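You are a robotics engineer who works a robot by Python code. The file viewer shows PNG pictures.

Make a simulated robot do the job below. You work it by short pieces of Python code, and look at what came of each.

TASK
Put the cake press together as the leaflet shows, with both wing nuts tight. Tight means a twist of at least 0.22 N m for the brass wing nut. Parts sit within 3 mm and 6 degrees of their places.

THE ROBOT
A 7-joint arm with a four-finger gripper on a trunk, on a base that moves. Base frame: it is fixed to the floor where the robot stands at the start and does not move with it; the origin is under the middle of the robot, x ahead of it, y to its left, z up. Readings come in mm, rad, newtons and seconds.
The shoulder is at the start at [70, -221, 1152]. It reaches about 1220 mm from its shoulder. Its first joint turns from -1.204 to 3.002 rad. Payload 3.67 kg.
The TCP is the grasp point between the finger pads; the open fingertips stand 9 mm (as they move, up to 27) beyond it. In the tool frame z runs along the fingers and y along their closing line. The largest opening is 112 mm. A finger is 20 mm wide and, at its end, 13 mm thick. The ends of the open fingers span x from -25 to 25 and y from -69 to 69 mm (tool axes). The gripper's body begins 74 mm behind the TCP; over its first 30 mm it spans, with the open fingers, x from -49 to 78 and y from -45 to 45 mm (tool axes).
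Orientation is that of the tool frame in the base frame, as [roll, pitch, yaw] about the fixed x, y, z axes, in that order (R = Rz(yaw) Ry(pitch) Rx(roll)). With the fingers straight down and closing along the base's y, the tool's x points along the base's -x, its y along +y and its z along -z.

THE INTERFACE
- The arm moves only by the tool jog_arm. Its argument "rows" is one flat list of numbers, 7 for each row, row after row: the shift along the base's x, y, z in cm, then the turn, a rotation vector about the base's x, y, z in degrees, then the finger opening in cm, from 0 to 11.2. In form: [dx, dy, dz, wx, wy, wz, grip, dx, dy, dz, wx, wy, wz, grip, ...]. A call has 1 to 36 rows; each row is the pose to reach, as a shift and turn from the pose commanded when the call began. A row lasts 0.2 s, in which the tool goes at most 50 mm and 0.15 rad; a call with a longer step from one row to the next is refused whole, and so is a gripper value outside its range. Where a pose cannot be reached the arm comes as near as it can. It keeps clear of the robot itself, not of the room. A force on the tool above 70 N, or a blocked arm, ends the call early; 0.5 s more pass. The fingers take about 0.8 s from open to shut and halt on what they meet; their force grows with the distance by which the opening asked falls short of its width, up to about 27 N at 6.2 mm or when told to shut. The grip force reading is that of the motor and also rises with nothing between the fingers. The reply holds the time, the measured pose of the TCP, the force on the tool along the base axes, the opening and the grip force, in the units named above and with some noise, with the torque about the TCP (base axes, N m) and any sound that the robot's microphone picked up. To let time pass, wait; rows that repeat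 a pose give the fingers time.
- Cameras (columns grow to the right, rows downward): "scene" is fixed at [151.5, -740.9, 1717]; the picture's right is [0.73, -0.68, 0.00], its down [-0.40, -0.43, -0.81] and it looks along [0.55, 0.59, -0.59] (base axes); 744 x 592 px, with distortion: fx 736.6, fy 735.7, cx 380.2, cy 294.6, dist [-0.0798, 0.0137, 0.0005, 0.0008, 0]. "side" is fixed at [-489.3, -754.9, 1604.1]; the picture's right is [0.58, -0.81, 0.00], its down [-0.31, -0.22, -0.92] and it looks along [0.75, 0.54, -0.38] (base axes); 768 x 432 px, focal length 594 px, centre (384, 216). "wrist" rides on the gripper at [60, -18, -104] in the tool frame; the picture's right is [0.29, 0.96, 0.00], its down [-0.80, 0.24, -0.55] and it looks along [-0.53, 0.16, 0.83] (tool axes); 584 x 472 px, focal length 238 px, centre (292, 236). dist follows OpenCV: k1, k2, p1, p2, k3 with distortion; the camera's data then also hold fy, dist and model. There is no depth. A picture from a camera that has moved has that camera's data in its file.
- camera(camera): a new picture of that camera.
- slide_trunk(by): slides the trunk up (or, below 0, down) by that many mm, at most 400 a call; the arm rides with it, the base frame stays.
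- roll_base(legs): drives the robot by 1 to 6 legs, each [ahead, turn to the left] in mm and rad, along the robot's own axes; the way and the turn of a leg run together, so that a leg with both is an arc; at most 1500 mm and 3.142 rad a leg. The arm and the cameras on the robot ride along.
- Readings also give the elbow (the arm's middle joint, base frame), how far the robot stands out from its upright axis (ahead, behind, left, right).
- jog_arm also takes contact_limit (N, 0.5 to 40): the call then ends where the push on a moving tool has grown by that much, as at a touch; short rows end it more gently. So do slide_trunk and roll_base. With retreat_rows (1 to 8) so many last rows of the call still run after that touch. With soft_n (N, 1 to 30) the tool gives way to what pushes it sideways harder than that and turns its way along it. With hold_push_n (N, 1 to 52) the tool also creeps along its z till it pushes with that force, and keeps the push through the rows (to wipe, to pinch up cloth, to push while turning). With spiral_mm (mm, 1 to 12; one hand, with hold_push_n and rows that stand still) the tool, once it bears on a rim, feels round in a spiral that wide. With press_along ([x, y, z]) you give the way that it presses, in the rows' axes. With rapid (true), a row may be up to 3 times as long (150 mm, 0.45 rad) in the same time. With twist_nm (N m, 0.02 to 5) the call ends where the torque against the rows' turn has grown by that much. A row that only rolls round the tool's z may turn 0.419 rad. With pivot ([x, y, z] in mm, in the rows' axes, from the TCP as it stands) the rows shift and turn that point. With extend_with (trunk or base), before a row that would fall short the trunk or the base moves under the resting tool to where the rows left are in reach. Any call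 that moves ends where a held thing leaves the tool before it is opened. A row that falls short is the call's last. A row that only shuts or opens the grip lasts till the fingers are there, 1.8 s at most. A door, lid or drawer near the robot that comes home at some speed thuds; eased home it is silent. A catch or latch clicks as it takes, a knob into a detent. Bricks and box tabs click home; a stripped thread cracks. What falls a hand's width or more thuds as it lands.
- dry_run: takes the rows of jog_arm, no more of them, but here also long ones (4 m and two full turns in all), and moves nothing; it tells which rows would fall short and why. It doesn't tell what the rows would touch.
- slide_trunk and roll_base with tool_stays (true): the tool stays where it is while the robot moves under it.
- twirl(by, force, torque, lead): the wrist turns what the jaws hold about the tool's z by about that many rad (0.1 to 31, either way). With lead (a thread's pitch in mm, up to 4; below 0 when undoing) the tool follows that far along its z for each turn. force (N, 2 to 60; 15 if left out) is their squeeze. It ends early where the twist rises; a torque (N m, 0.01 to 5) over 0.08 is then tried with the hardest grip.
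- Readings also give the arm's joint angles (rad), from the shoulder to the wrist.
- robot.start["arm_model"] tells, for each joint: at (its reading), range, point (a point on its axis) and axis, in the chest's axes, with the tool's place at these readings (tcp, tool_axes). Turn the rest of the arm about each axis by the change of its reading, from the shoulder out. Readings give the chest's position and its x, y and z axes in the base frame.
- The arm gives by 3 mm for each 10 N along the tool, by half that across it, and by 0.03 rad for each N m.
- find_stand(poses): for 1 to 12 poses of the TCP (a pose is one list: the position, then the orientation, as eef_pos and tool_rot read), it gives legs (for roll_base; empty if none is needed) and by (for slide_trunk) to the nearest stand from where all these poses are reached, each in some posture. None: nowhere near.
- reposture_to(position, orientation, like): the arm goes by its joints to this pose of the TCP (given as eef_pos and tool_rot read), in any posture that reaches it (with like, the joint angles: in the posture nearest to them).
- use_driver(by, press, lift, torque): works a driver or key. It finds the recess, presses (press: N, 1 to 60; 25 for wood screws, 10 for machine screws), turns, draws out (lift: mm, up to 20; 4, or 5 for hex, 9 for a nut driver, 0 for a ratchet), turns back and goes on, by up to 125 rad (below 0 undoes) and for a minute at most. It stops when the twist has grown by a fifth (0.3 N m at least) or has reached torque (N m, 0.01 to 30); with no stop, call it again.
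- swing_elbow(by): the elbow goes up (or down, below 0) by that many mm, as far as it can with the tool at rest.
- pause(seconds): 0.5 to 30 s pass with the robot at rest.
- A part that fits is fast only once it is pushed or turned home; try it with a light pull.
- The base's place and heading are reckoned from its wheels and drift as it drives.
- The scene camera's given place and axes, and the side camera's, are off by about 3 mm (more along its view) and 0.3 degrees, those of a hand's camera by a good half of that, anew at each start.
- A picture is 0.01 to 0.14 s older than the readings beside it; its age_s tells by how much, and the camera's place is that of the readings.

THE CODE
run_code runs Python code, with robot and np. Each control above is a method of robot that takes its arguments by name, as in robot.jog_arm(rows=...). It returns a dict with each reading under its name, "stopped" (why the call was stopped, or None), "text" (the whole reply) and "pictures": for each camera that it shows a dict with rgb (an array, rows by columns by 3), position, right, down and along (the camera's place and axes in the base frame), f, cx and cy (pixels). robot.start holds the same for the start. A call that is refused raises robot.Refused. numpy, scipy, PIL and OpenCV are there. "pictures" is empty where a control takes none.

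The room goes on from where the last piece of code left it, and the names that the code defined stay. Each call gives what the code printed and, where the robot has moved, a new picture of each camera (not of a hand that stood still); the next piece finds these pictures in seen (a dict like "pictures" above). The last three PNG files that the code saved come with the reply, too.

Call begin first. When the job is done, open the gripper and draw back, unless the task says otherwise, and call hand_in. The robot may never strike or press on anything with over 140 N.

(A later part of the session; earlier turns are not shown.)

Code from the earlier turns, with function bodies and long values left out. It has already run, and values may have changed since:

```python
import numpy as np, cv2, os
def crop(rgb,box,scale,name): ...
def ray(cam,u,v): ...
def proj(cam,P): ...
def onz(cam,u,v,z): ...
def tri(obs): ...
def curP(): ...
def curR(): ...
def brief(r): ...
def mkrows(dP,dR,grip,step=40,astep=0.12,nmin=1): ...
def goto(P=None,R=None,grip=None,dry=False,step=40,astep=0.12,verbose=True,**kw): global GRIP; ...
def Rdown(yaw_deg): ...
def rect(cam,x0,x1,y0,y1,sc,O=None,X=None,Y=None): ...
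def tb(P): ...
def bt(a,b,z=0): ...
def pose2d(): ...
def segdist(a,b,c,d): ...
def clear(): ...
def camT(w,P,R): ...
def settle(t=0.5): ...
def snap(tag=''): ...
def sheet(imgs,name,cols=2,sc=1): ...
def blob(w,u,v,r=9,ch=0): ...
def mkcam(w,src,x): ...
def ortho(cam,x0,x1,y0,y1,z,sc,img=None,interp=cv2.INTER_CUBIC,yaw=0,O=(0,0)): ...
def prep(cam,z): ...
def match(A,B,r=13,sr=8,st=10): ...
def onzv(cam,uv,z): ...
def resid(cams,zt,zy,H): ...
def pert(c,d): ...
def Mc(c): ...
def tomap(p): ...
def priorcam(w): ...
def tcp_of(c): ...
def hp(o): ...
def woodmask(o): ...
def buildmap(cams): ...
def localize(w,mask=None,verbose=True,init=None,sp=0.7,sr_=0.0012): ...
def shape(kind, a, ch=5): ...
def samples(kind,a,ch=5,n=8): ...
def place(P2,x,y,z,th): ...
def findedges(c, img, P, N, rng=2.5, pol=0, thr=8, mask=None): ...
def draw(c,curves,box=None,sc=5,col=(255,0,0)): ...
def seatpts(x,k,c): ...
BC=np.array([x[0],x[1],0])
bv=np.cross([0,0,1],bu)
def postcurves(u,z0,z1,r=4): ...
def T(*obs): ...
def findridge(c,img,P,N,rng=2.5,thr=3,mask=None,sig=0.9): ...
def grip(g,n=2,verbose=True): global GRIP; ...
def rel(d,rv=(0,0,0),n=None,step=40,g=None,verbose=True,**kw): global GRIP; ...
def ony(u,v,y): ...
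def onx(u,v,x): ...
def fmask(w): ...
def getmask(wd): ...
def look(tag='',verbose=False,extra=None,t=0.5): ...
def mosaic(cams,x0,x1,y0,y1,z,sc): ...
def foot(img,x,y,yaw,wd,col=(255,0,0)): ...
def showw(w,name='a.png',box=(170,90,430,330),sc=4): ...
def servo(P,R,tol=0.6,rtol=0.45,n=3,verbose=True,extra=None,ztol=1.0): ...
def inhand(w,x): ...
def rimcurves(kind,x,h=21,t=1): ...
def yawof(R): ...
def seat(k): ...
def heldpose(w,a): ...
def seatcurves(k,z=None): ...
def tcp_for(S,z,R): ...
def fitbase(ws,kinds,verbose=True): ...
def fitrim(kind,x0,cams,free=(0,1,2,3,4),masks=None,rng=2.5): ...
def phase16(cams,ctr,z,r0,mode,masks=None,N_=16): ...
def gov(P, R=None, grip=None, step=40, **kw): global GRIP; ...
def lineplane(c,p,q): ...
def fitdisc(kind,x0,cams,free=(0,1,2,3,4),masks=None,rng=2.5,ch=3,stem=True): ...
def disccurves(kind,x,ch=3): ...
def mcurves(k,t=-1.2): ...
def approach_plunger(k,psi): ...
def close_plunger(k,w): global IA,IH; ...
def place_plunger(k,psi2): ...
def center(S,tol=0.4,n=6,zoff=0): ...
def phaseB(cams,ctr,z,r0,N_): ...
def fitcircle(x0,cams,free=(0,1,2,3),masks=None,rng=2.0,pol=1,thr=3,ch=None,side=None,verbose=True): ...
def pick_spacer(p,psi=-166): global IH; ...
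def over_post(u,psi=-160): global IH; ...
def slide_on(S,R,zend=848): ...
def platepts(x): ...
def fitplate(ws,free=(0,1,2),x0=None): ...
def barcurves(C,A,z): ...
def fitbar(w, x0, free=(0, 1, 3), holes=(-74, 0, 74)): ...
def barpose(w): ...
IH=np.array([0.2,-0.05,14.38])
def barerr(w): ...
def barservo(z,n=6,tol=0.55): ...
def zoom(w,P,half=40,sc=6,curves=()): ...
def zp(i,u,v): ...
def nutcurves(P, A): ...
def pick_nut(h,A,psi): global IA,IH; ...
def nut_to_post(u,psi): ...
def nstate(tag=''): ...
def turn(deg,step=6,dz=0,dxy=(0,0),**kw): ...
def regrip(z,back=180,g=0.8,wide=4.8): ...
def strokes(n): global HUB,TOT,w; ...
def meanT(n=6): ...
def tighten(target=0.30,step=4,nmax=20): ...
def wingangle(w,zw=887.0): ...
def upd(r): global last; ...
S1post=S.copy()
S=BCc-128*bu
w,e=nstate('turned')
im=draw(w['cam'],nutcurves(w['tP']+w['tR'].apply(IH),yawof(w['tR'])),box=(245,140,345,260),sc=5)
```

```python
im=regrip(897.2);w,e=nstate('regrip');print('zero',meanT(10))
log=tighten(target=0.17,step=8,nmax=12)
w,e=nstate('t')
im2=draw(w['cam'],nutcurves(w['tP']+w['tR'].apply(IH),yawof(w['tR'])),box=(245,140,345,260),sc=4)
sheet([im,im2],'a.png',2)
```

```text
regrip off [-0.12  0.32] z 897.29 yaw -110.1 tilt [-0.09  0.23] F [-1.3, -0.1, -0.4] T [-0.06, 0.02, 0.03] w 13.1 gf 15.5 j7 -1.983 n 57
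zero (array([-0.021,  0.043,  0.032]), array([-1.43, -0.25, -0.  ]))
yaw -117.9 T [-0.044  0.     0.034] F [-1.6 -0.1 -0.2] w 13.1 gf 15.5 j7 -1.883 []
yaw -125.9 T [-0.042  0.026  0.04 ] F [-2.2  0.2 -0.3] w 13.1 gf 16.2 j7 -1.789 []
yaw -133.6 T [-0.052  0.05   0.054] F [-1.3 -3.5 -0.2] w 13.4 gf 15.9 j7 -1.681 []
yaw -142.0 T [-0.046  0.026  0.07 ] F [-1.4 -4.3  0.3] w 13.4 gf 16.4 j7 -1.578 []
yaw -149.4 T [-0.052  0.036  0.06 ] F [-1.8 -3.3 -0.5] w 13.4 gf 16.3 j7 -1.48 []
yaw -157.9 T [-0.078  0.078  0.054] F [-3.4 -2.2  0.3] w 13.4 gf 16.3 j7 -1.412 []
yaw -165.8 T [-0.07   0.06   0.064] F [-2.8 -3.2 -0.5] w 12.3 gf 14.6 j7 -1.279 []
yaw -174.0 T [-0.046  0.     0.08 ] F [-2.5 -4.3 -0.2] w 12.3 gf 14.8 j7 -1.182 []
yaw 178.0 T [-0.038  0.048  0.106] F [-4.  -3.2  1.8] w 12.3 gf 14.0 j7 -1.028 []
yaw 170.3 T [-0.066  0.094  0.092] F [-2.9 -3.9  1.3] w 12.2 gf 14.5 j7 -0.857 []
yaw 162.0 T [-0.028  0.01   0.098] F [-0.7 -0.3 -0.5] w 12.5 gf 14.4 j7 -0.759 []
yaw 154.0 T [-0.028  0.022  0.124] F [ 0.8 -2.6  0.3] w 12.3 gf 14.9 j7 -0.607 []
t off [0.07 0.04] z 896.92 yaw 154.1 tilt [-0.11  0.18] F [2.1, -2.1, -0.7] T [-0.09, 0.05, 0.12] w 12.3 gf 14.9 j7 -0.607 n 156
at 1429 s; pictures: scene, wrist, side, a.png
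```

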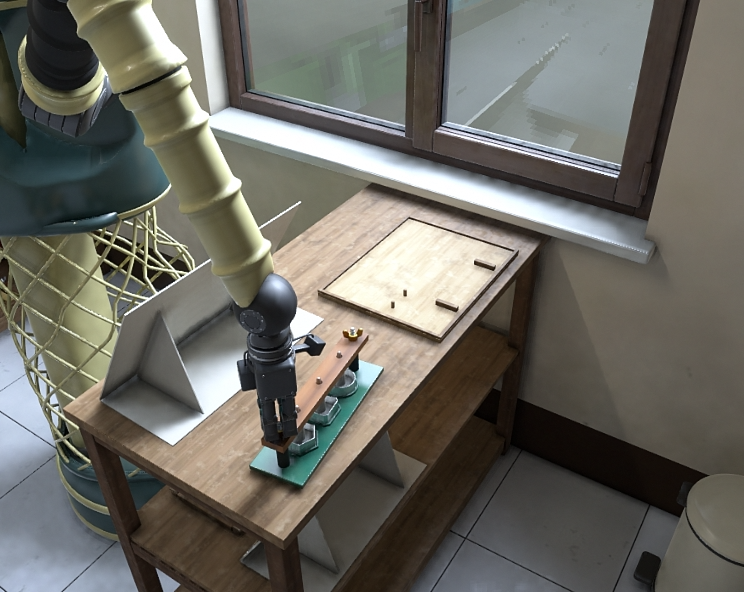

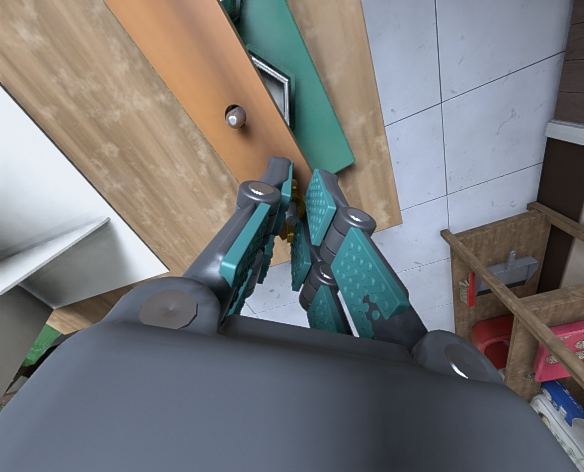

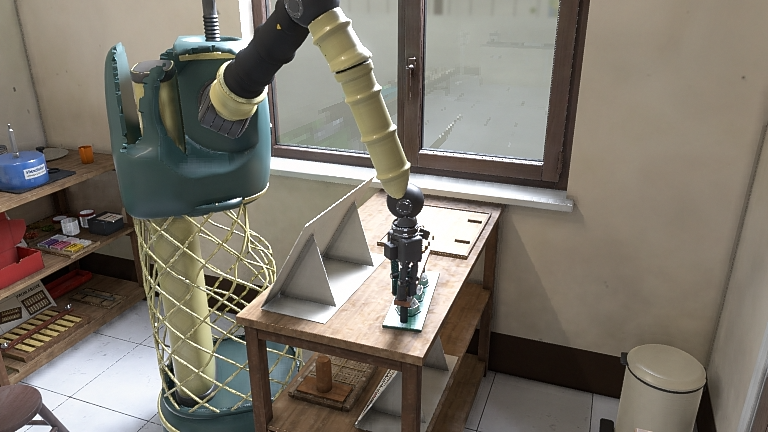

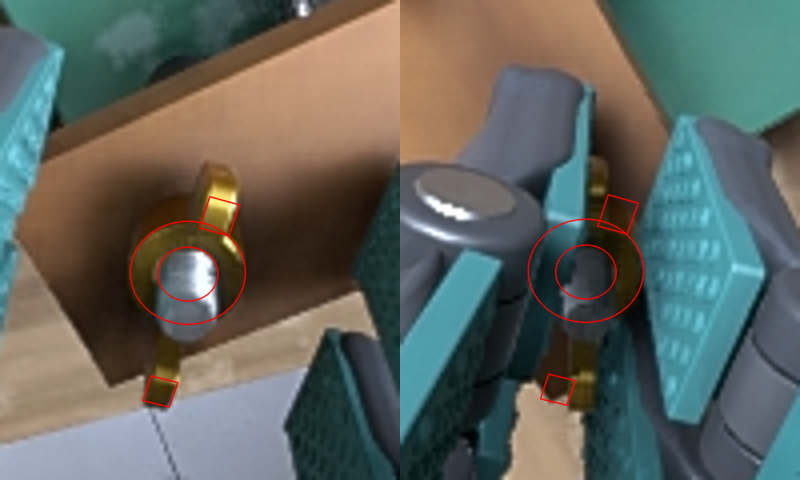

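```python
log=tighten(target=0.19,step=5,nmax=10)
w,e=nstate('t')
im2=draw(w['cam'],nutcurves(w['tP']+w['tR'].apply(IH),yawof(w['tR'])),box=(245,140,345,260),sc=4)
sheet([im2],'a.png',1)
```

```text
yaw 149.2 T [-0.062 -0.002  0.116] F [ 1.6 -3.1 -0.4] w 12.7 gf 14.3 j7 -0.52 []
yaw 144.1 T [-0.04   0.01   0.134] F [ 0.1 -3.6 -0.2] w 12.7 gf 14.8 j7 -0.433 []
yaw 139.2 T [-0.054  0.032  0.134] F [ 1.7 -2.1 -0. ] w 12.7 gf 15.0 j7 -0.349 []
yaw 134.3 T [-0.044  0.026  0.146] F [ 1.2 -2.6 -0.2] w 12.7 gf 14.7 j7 -0.265 []
yaw 129.4 T [-0.022  0.05   0.16 ] F [ 1.5 -3.  -0.1] w 12.7 gf 14.7 j7 -0.157 []
yaw 124.3 T [-0.07   0.048  0.166] F [-1.2 -4.8 -0.1] w 12.7 gf 14.6 j7 -0.096 []
yaw 119.2 T [-0.072  0.026  0.164] F [-2.3 -2.9 -0.1] w 13.0 gf 14.6 j7 0.016 []
yaw 114.3 T [-0.074  0.044  0.172] F [-2.9 -3.1 -0.2] w 12.7 gf 14.9 j7 0.077 []
yaw 109.4 T [-0.026  0.054  0.176] F [-1.9 -3.2 -0. ] w 12.8 gf 14.3 j7 0.194 []
yaw 104.3 T [-0.084  0.024  0.212] F [-3.1 -3.   0.3] w 12.7 gf 15.3 j7 0.25 []
t off [ 0.02 -0.01] z 896.91 yaw 104.2 tilt [ 0.06 -0.13] F [-2.3, -2.4, 0.0] T [-0.1, 0.02, 0.14] w 12.7 gf 15.1 j7 0.25 n 118
at 1462 s; pictures: scene, wrist, side, a.png
```

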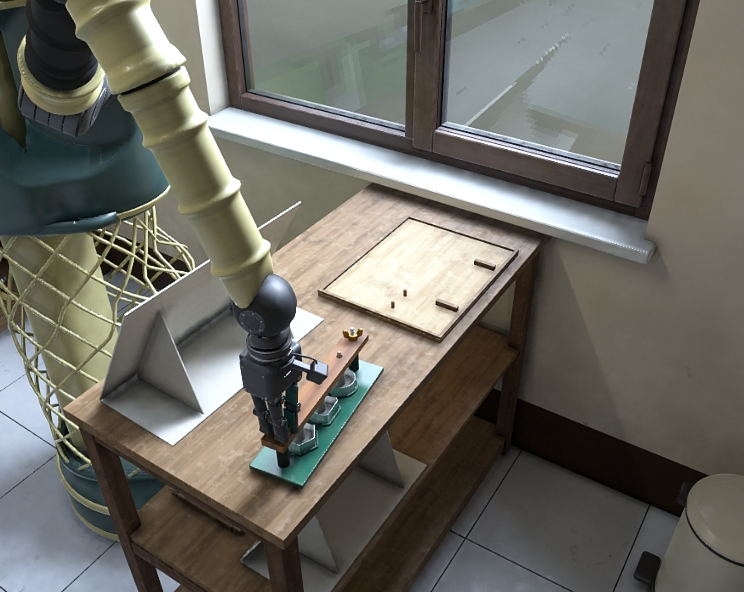

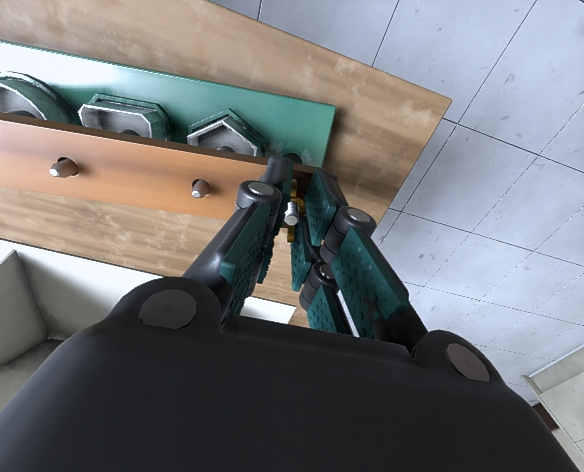

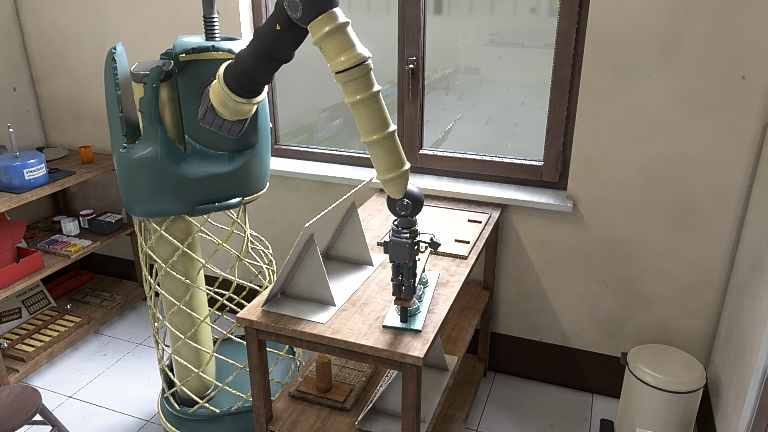

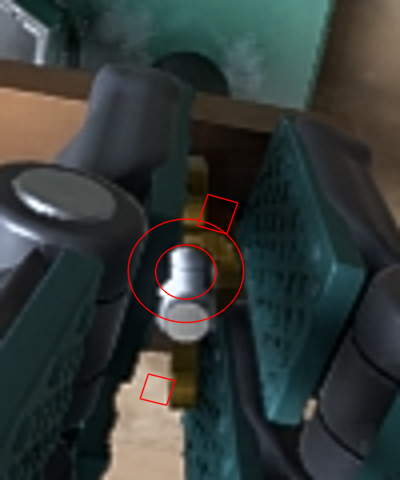

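```python
log=tighten(target=0.30,step=1.5,nmax=20)
w,e=nstate('t');print(meanT(10))
im2=draw(w['cam'],nutcurves(w['tP']+w['tR'].apply(IH),yawof(w['tR'])),box=(245,140,345,260),sc=4)
sheet([im2],'a.png',1)
```

```text
yaw 102.7 T [-0.074  0.038  0.202] F [-2.  -3.1 -0.3] w 12.7 gf 15.2 j7 0.271 []
yaw 101.6 T [-0.07   0.04   0.202] F [-3.  -2.9 -0.5] w 12.7 gf 15.0 j7 0.337 []
yaw 99.6 T [-0.118  0.028  0.2  ] F [-3.  -3.5  0.2] w 12.7 gf 14.4 j7 0.354 []
yaw 98.2 T [-0.058  0.046  0.2  ] F [-2.6 -2.8 -0.3] w 12.9 gf 15.4 j7 0.374 []
yaw 96.7 T [-0.042  0.054  0.206] F [-3.  -3.2  0.3] w 13.1 gf 15.0 j7 0.394 []
yaw 95.3 T [-0.028  0.01   0.202] F [-2.2 -0.1 -0.2] w 12.7 gf 14.6 j7 0.405 []
yaw 93.9 T [-0.044  0.056  0.208] F [-3.6 -2.4  0.1] w 12.6 gf 15.4 j7 0.424 []
yaw 92.6 T [-0.058  0.058  0.216] F [-3.3 -3.1  0.2] w 12.9 gf 14.7 j7 0.51 []
yaw 90.9 T [-0.038  0.012  0.212] F [-1.7  0.1  0.3] w 13.1 gf 14.9 j7 0.527 []
yaw 89.2 T [-0.044  0.016  0.232] F [-1.8  1.  -1.2] w 12.8 gf 14.8 j7 0.545 []
yaw 88.3 T [ 0.    -0.032  0.44 ] F [-1.6  3.9  0.3] w 13.3 gf 15.5 j7 0.555 []
t off [-0.01 -0.12] z 896.93 yaw 88.3 tilt [0.28 0.08] F [-2.1, 5.0, 0.1] T [-0.02, 0.0, 0.42] w 13.3 gf 15.7 j7 0.555 n 59
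(array([-0.022, -0.02 ,  0.396]), array([-1.71,  4.51,  0.14]))
at 1502 s; pictures: scene, wrist, side, a.png
```

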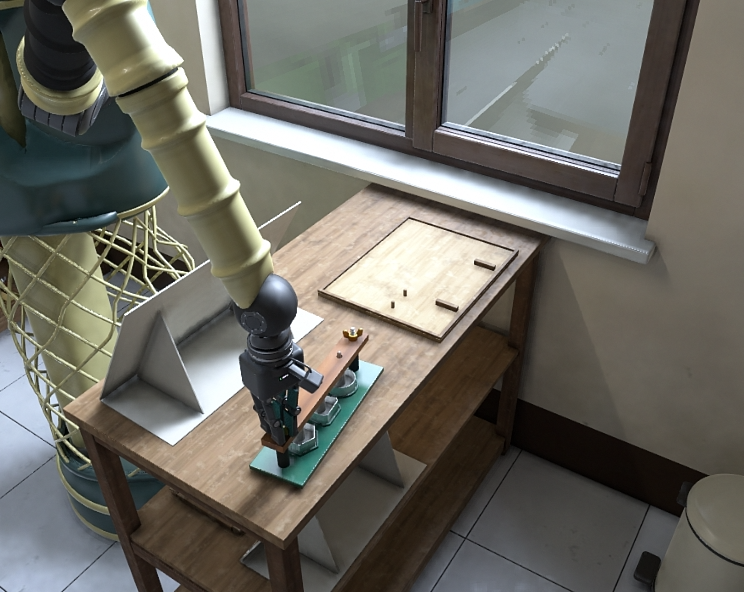

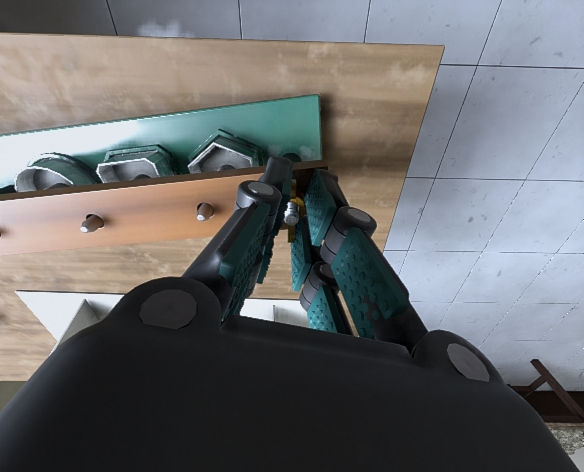

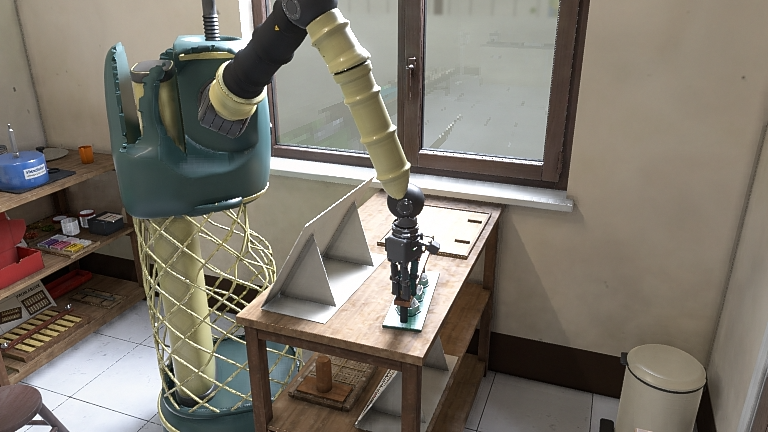

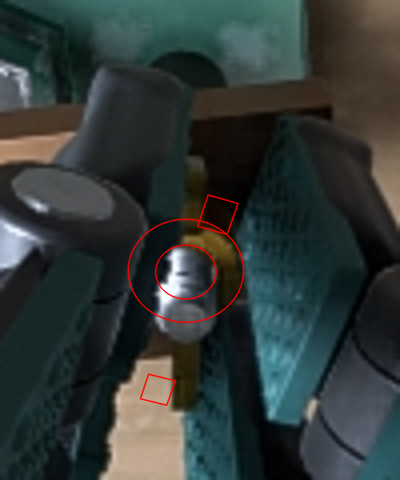

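```python
grip(2.4,2);grip(4.8,2)
print(meanT(6))
w=look();ims=[draw(w['cam'],nutcurves([S[0],S[1],877.0],88.3+15),box=(245,140,345,260),sc=5)]
r=rel([0,0,55],n=4,contact_limit=8);w,e=nstate('up')
print(fitplate([w]))
sheet(ims,'a.png',1);clear()
```

```text
t 1503.7 pos [556.2, -36.2, 896.6] rot [3.139, 0.005, -1.596] F [0.7, -0.3, -0.5] T [0.0, 0.0, 0.03] w 23.9 gf 0.1 stop None
t 1504.7 pos [555.9, -35.9, 896.3] rot [3.14, 0.009, -1.595] F [-0.4, 0.4, 0.3] T [0.02, 0.01, 0.0] w 48.2 gf 0.0 stop None
(array([-0.005,  0.008,  0.008]), array([-0.183, -0.3  , -0.033]))
t 1511.0 pos [557.6, -35.2, 952.1] rot [3.139, 0.008, -1.614] F [0.3, -0.1, -0.4] T [0.01, 0.01, 0.03] w 48.2 gf 0.0 stop None
up off [ 1.22 -0.09] z 953.49 yaw 87.6 tilt [0.35 0.  ] F [0.7, 0.0, 0.0] T [-0.03, 0.0, 0.0] w 48.2 gf 0.0 j7 0.553 n 127
plate [675.167  11.051  21.556 794.297 154.743  49.528] med 0.03 8
[675.167  11.051  21.556 794.297 154.743  49.528]
clear fore 258 upper 402 elbow [ 459.3  185.5 1589.2] joints [2.772, 0.735, -0.668, 1.983, 2.517, 0.476, 0.553]
at 1511 s; pictures: scene, wrist, side, a.png
```

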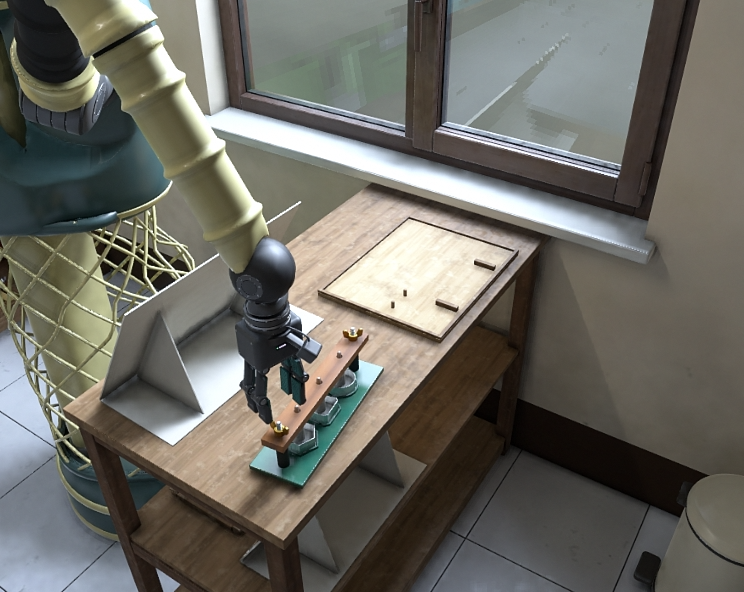

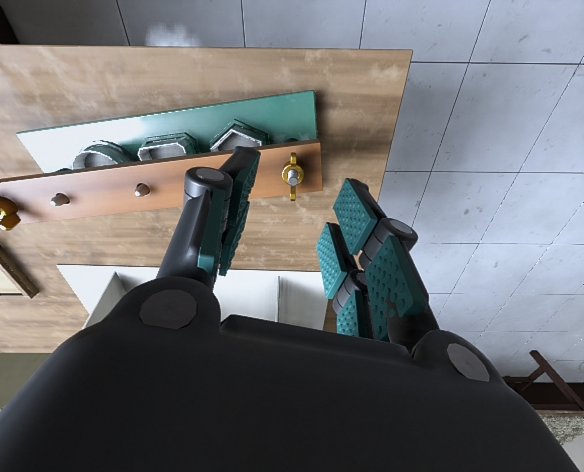

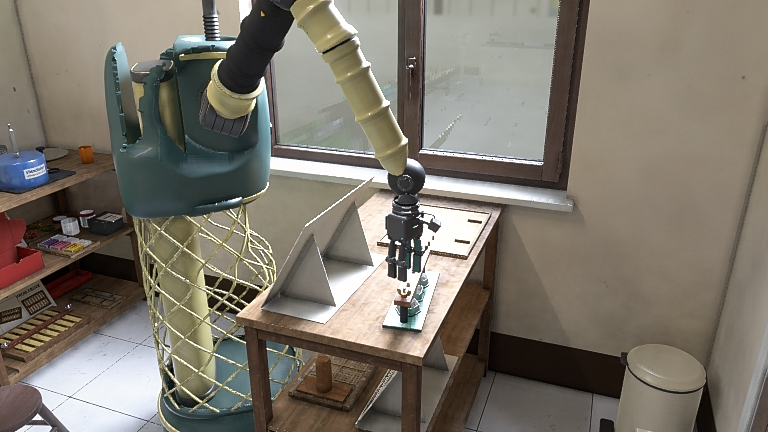

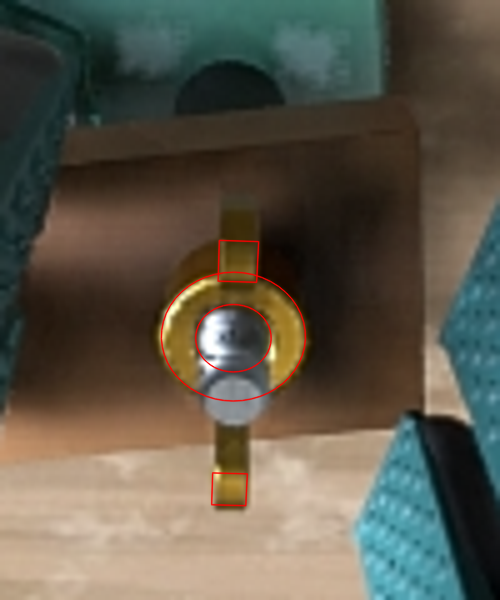

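```python
S2post=S.copy();S=np.array([S1post[0],S1post[1],0.]);print(S)
gov([S[0],S[1],955],Rdown(147),4.8,20)
w=servo([S[0],S[1],935],Rdown(147),n=3)
im=draw(w['cam'],nutcurves([S[0],S[1],877.0],147),box=(245,130,345,250),sc=5)
sheet([im],'a.png',1);clear()
```

```text
[794.229  57.68    0.   ]
t 1515.2 pos [793.0, 59.3, 952.7] rot [-3.137, -0.001, -0.578] F [1.1, -0.9, 0.3] T [-0.01, -0.03, 0.03] w 48.2 gf 0.1 stop None
  err [  0.87  -1.2  -19.19] [-0.11  0.25  0.12] n 307
  err [-0.32 -0.1  -0.14] [-0.13  0.25  0.13] n 308
clear fore 215 upper 391 elbow [ 591.6  162.  1579.8] joints [2.519, 0.593, -0.175, 2.094, 2.215, 0.443, 0.23]
at 1517 s; pictures: scene, wrist, side, a.png
```

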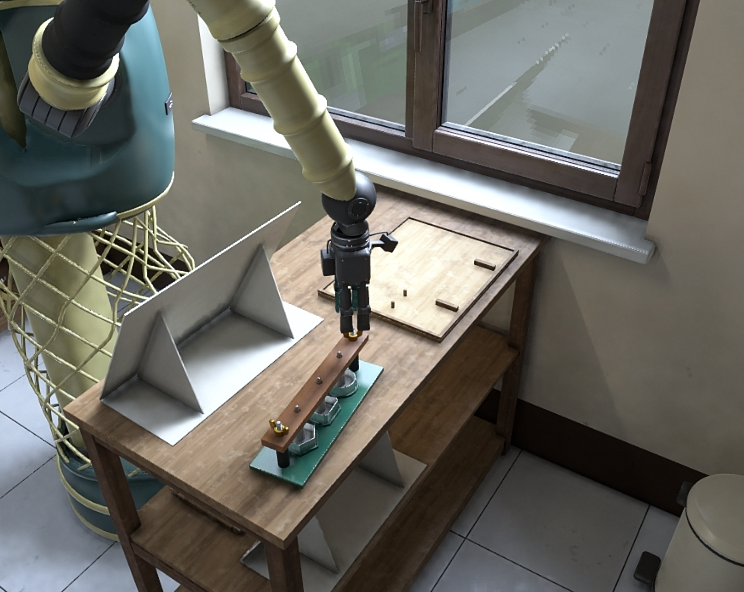

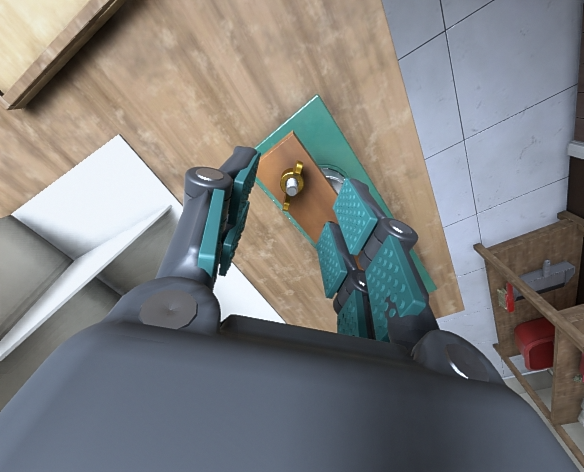

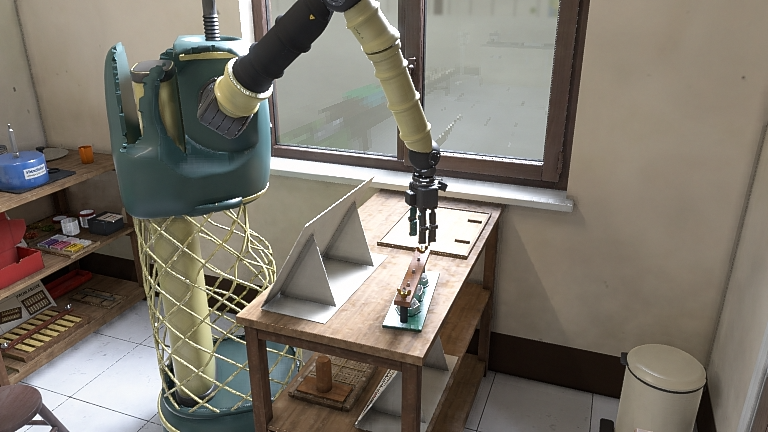

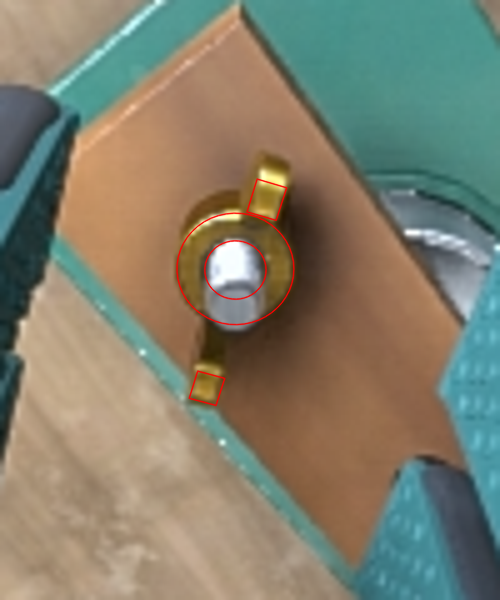

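```python
r=rel([0,0,-30],rv=(0,0,-7),n=6,contact_limit=5)
w=servo([S[0],S[1],897.3],Rdown(140),n=4,tol=0.5,ztol=0.7,rtol=0.7)
im=draw(w['cam'],nutcurves([S[0],S[1],877.0],147),box=(245,140,345,260),sc=4)
grip(2.0,1,False);grip(1.4,1,False);grip(0.8,2,False)
w,e=nstate('grip');print(meanT(5))
log=tighten(target=0.14,step=1.5,nmax=12)
w,e=nstate('t')
im2=draw(w['cam'],nutcurves([S[0],S[1],877.0],147),box=(245,140,345,260),sc=4)
sheet([im,im2],'a.png',2)
```

```text
t 1518.5 pos [793.1, 57.2, 903.8] rot [3.141, -0.003, -0.695] F [0.0, -0.4, -1.0] T [0.02, -0.01, 0.0] w 48.2 gf 0.1 stop None
  err [ 0.8  -0.07 -6.93] [ 0.23  0.17 -0.16] n 270
  err [-0.83 -1.37 -0.07] [ 0.25  0.2  -0.15] n 271
  err [-0.79  0.48 -0.69] [ 0.24  0.19 -0.16] n 267
  err [-0.46  0.08  0.22] [ 0.26  0.19 -0.16] n 268
grip off [0.24 0.33] z 897.27 yaw 140.3 tilt [-0.01 -0.25] F [0.8, 2.3, 0.7] T [0.0, 0.0, 0.02] w 13.2 gf 16.1 j7 0.333 n 249
(array([ 0.04 , -0.014,  0.016]), array([1.26, 1.82, 0.94]))
yaw 138.6 T [ 0.098 -0.016  0.036] F [ 0.1  3.8 -0.2] w 13.2 gf 15.5 j7 0.354 []
yaw 137.2 T [ 0.052 -0.01  -0.036] F [-0.9  3.1 -0.3] w 12.4 gf 14.7 j7 0.368 []
yaw 135.3 T [0.044 0.01  0.018] F [ 0.9  3.1 -0.2] w 12.4 gf 14.3 j7 0.396 []
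yaw 134.0 T [ 0.06  -0.018 -0.006] F [ 0.3  2.6 -0.3] w 11.9 gf 13.5 j7 0.41 []
yaw 132.8 T [0.066 0.01  0.072] F [ 1.1  3.  -0.2] w 12.5 gf 14.4 j7 0.424 []
yaw 131.4 T [ 0.04  -0.024  0.278] F [ 0.   2.4 -0. ] w 12.8 gf 14.6 j7 0.443 []
t off [ 0.35 -0.13] z 897.43 yaw 131.4 tilt [-0.1  -0.33] F [0.3, 2.6, 0.6] T [0.07, -0.04, 0.26] w 12.8 gf 14.5 j7 0.443 n 237
at 1547 s; pictures: scene, wrist, side, a.png
```

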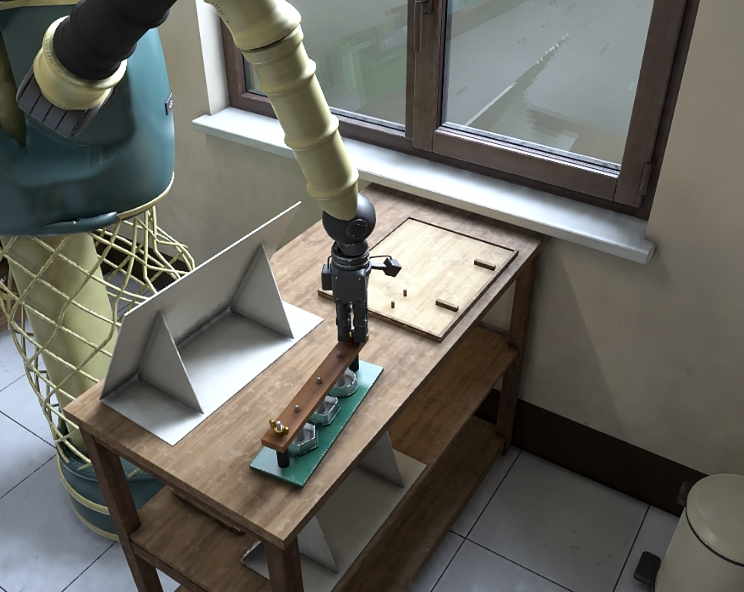

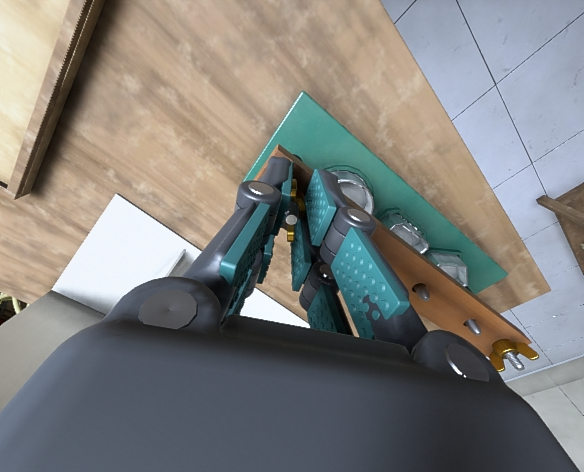

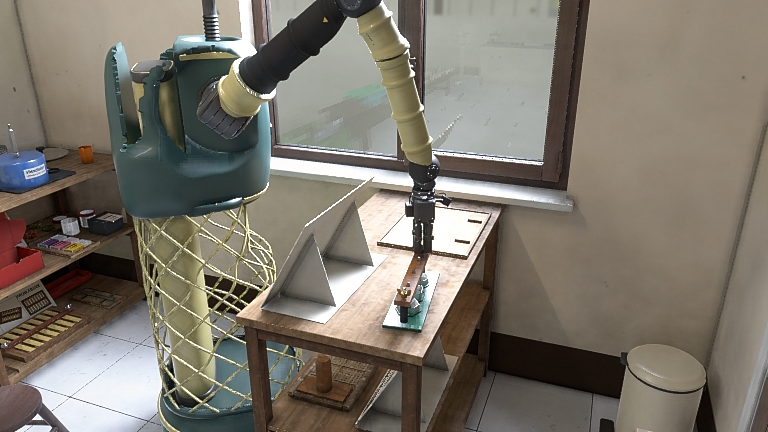

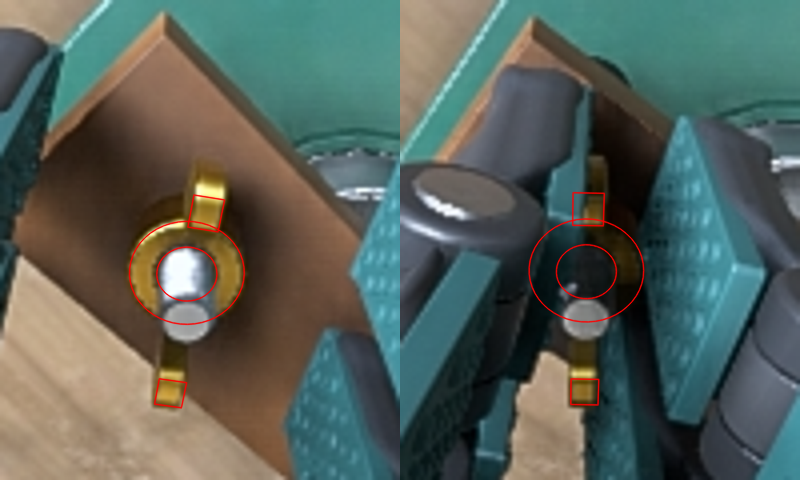

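```python
print(meanT(10))
log=tighten(target=0.30,step=0.5,nmax=2)
print(meanT(8))
grip(2.4,2);grip(4.8,2)
w=look();im=draw(w['cam'],nutcurves([S[0],S[1],877.0],147),box=(245,140,345,260),sc=5)
r=rel([0,0,70],n=4,contact_limit=8);w,e=nstate('up')
sheet([im],'a.png',1);clear()
```

```text
(array([ 0.038, -0.051,  0.237]), array([0.03, 2.61, 0.11]))
yaw 130.9 T [ 0.036 -0.01   0.352] F [ 0.5  2.4 -0.2] w 13.1 gf 14.5 j7 0.447 []
(array([ 0.005, -0.014,  0.325]), array([ 0.525,  2.6  , -0.325]))
t 1559.6 pos [794.0, 57.9, 896.5] rot [3.138, -0.005, -0.867] F [-0.1, -0.3, 0.5] T [-0.01, -0.03, -0.01] w 24.2 gf 0.0 stop None
t 1560.4 pos [794.0, 57.5, 896.1] rot [3.138, -0.005, -0.867] F [-0.1, -0.4, 0.1] T [0.01, 0.02, -0.01] w 48.3 gf 0.2 stop None
t 1564.2 pos [794.0, 56.8, 967.4] rot [3.138, -0.005, -0.867] F [0.1, 0.1, 0.2] T [-0.02, -0.01, -0.02] w 48.3 gf 0.1 stop None
up off [-0.08 -1.23] z 968.19 yaw 130.4 tilt [-0.35 -0.09] F [0.7, -0.2, -0.3] T [0.03, 0.0, 0.02] w 48.3 gf 0.1 j7 0.415 n 261
clear fore 234 upper 400 elbow [ 595.8  187.2 1608.9] joints [2.578, 0.541, -0.211, 2.107, 2.337, 0.454, 0.415]
at 1565 s; pictures: scene, wrist, side, a.png
```

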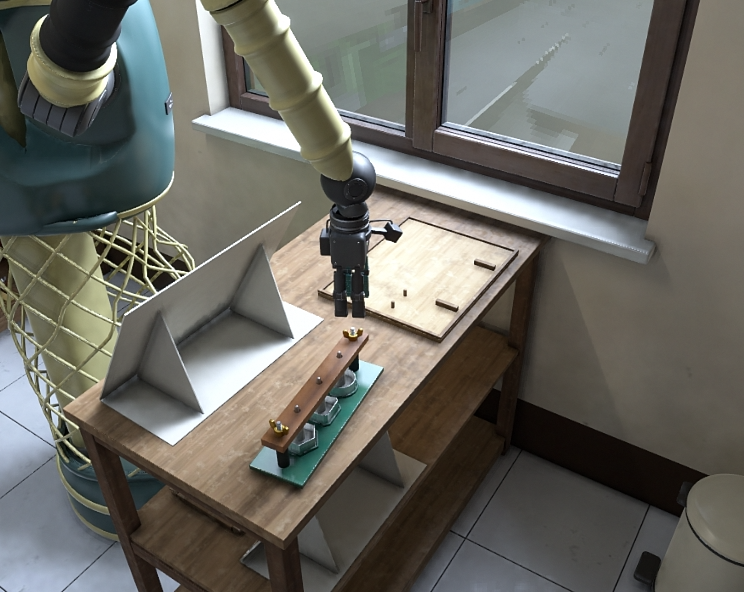

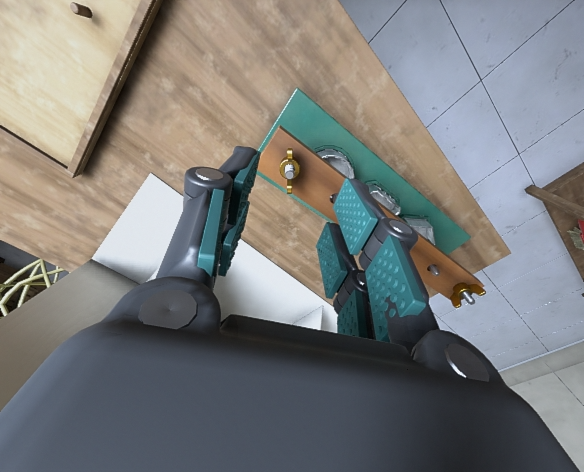

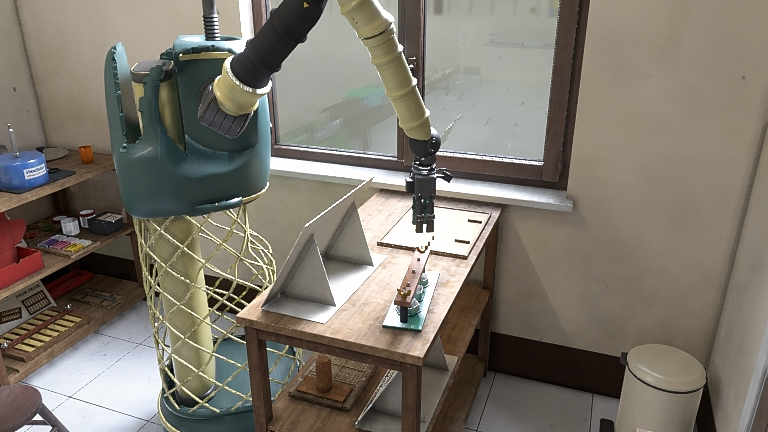

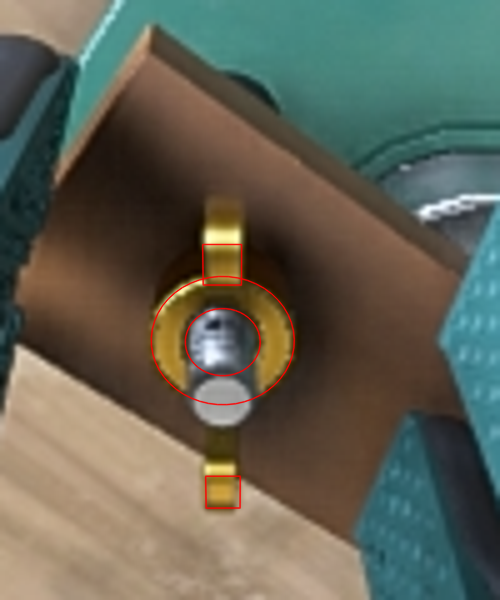

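```python
P=np.array([BC[0],BC[1],0])-70*np.array([bv[0],bv[1],0]);P[2]=985;print(P)
r=goto([P[0],P[1],985],Rdown(200),grip=11.2,step=20)
r=goto([P[0],P[1],985],Rdown(-85),dry=True)
r=goto([P[0],P[1],985],Rdown(-85),step=20)
w=look();clear()
showw(w,'a.png',box=(110,60,480,260),sc=4)
```

```text
[700.415 -54.222 985.   ]
t 1567.3 pos [700.8, -55.3, 983.7] rot [-3.14, -0.006, 0.355] F [-0.9, 0.7, -0.1] T [0.01, -0.02, -0.01] w 111.7 gf 0.1 stop None
every row is in reach
t 1569.9 pos [701.4, -53.0, 984.8] rot [3.14, 0.007, 1.662] F [0.7, 0.7, -0.3] T [0.0, 0.02, 0.02] w 111.7 gf 0.0 stop None
clear fore 300 upper 355 elbow [ 337.4  144.  1447.1] joints [2.861, 1.138, -0.154, 1.92, 1.848, 1.019, -2.065]
at 1570 s; pictures: scene, wrist, side, a.png
```

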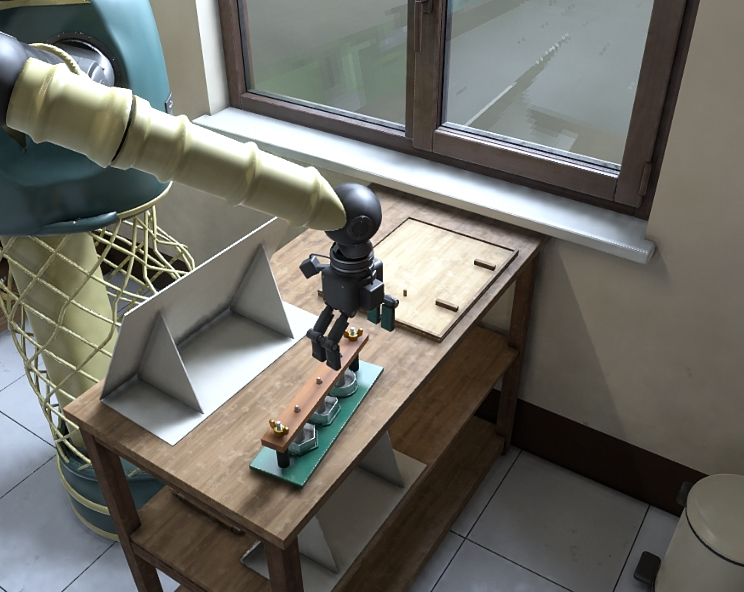

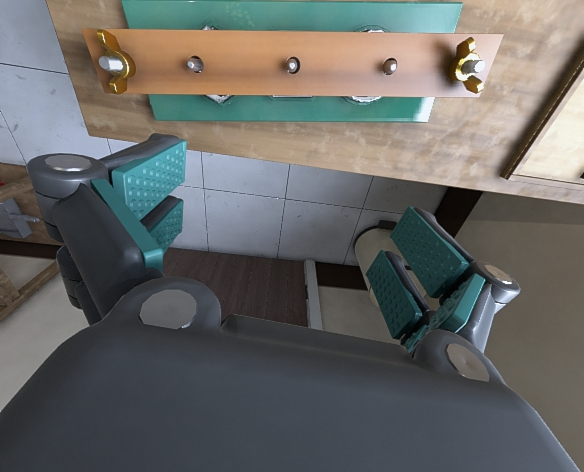

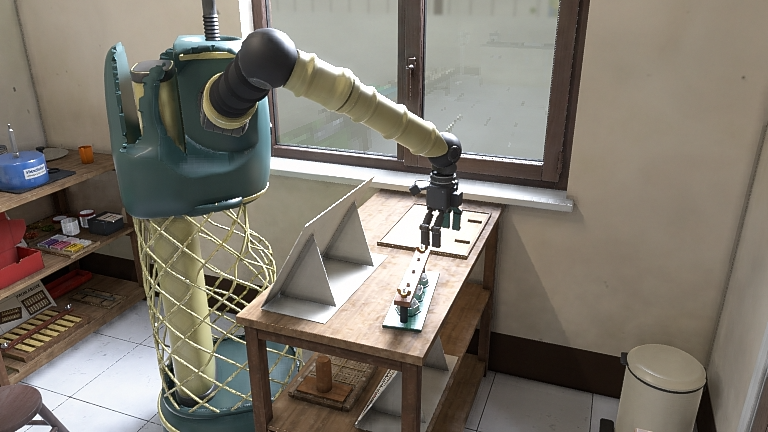

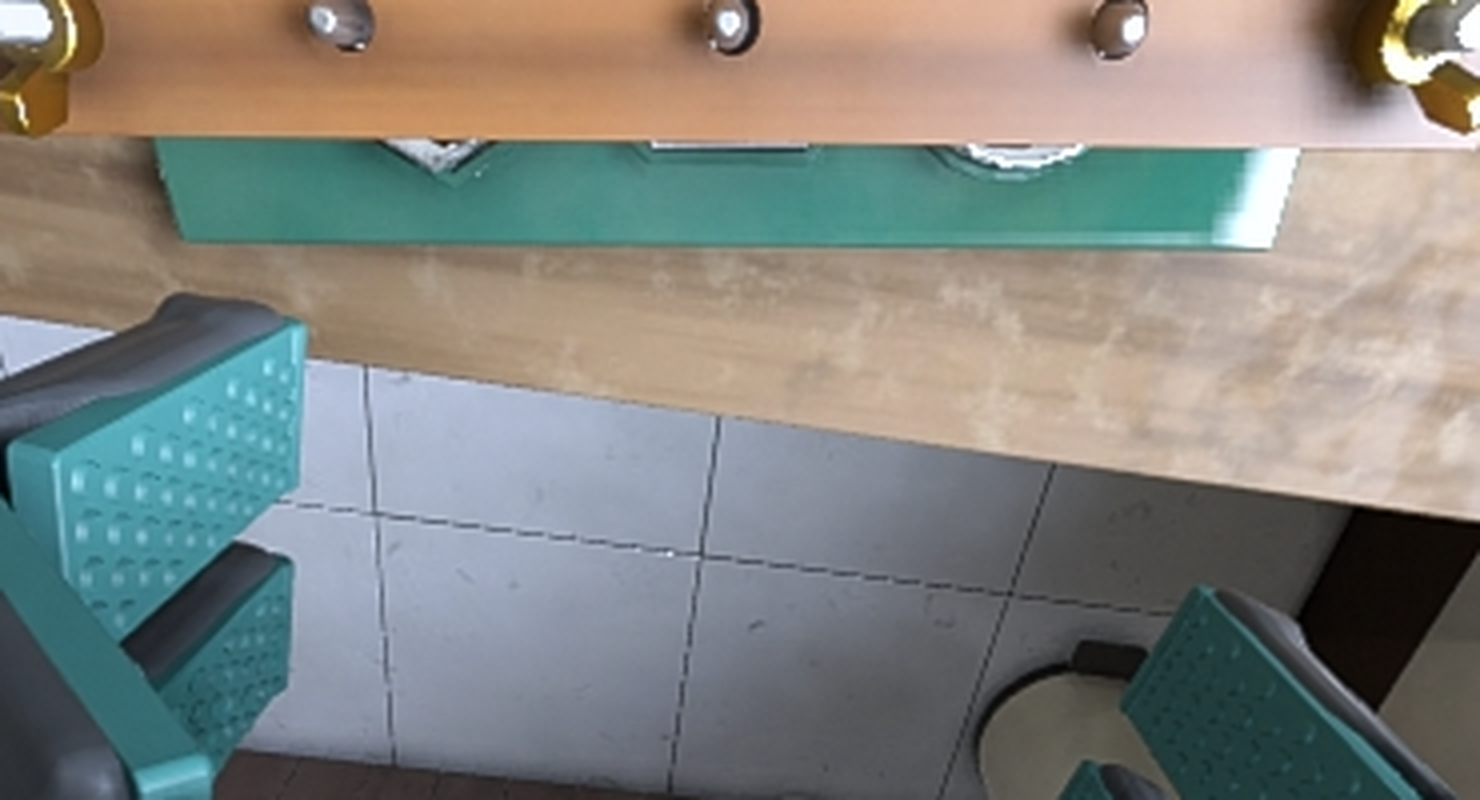

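```python
r=goto([P[0],P[1],985],Rdown(185),step=20)
P2=np.array([BC[0],BC[1],0])-85*np.array([bv[0],bv[1],0])
r=goto([P2[0],P2[1],985],Rdown(95),step=20)
r=goto([P2[0],P2[1],925],Rdown(95),step=15,contact_limit=6)
w=look();clear();print(w['tP'],w['nm'])
print(fitplate([w]))
showw(w,'a.png',box=(60,120,520,330),sc=3.5)
```

```text
t 1573.7 pos [697.5, -54.8, 985.7] rot [-3.137, 0.002, 0.089] F [-0.1, 0.2, -0.1] T [-0.03, 0.03, 0.01] w 111.7 gf 0.0 stop None
t 1577.0 pos [707.1, -68.3, 984.7] rot [3.139, 0.005, -1.487] F [-0.9, 0.3, 1.0] T [0.01, 0.02, -0.02] w 111.7 gf 0.1 stop None
t 1579.8 pos [706.0, -68.6, 924.7] rot [3.135, -0.009, -1.487] F [-0.2, -0.6, -0.1] T [0.04, 0.02, 0.0] w 111.7 gf 0.0 stop None
clear fore 298 upper 382 elbow [ 546.5  140.9 1550.2] joints [2.515, 0.696, -0.328, 1.862, 2.463, 0.51, 0.682]
[706.099 -67.74  925.664] 125
plate [675.246  11.08   21.153 794.297 154.743  49.528] med 0.01 5
[675.246  11.08   21.153 794.297 154.743  49.528]
at 1580 s; pictures: scene, wrist, side, a.png
```

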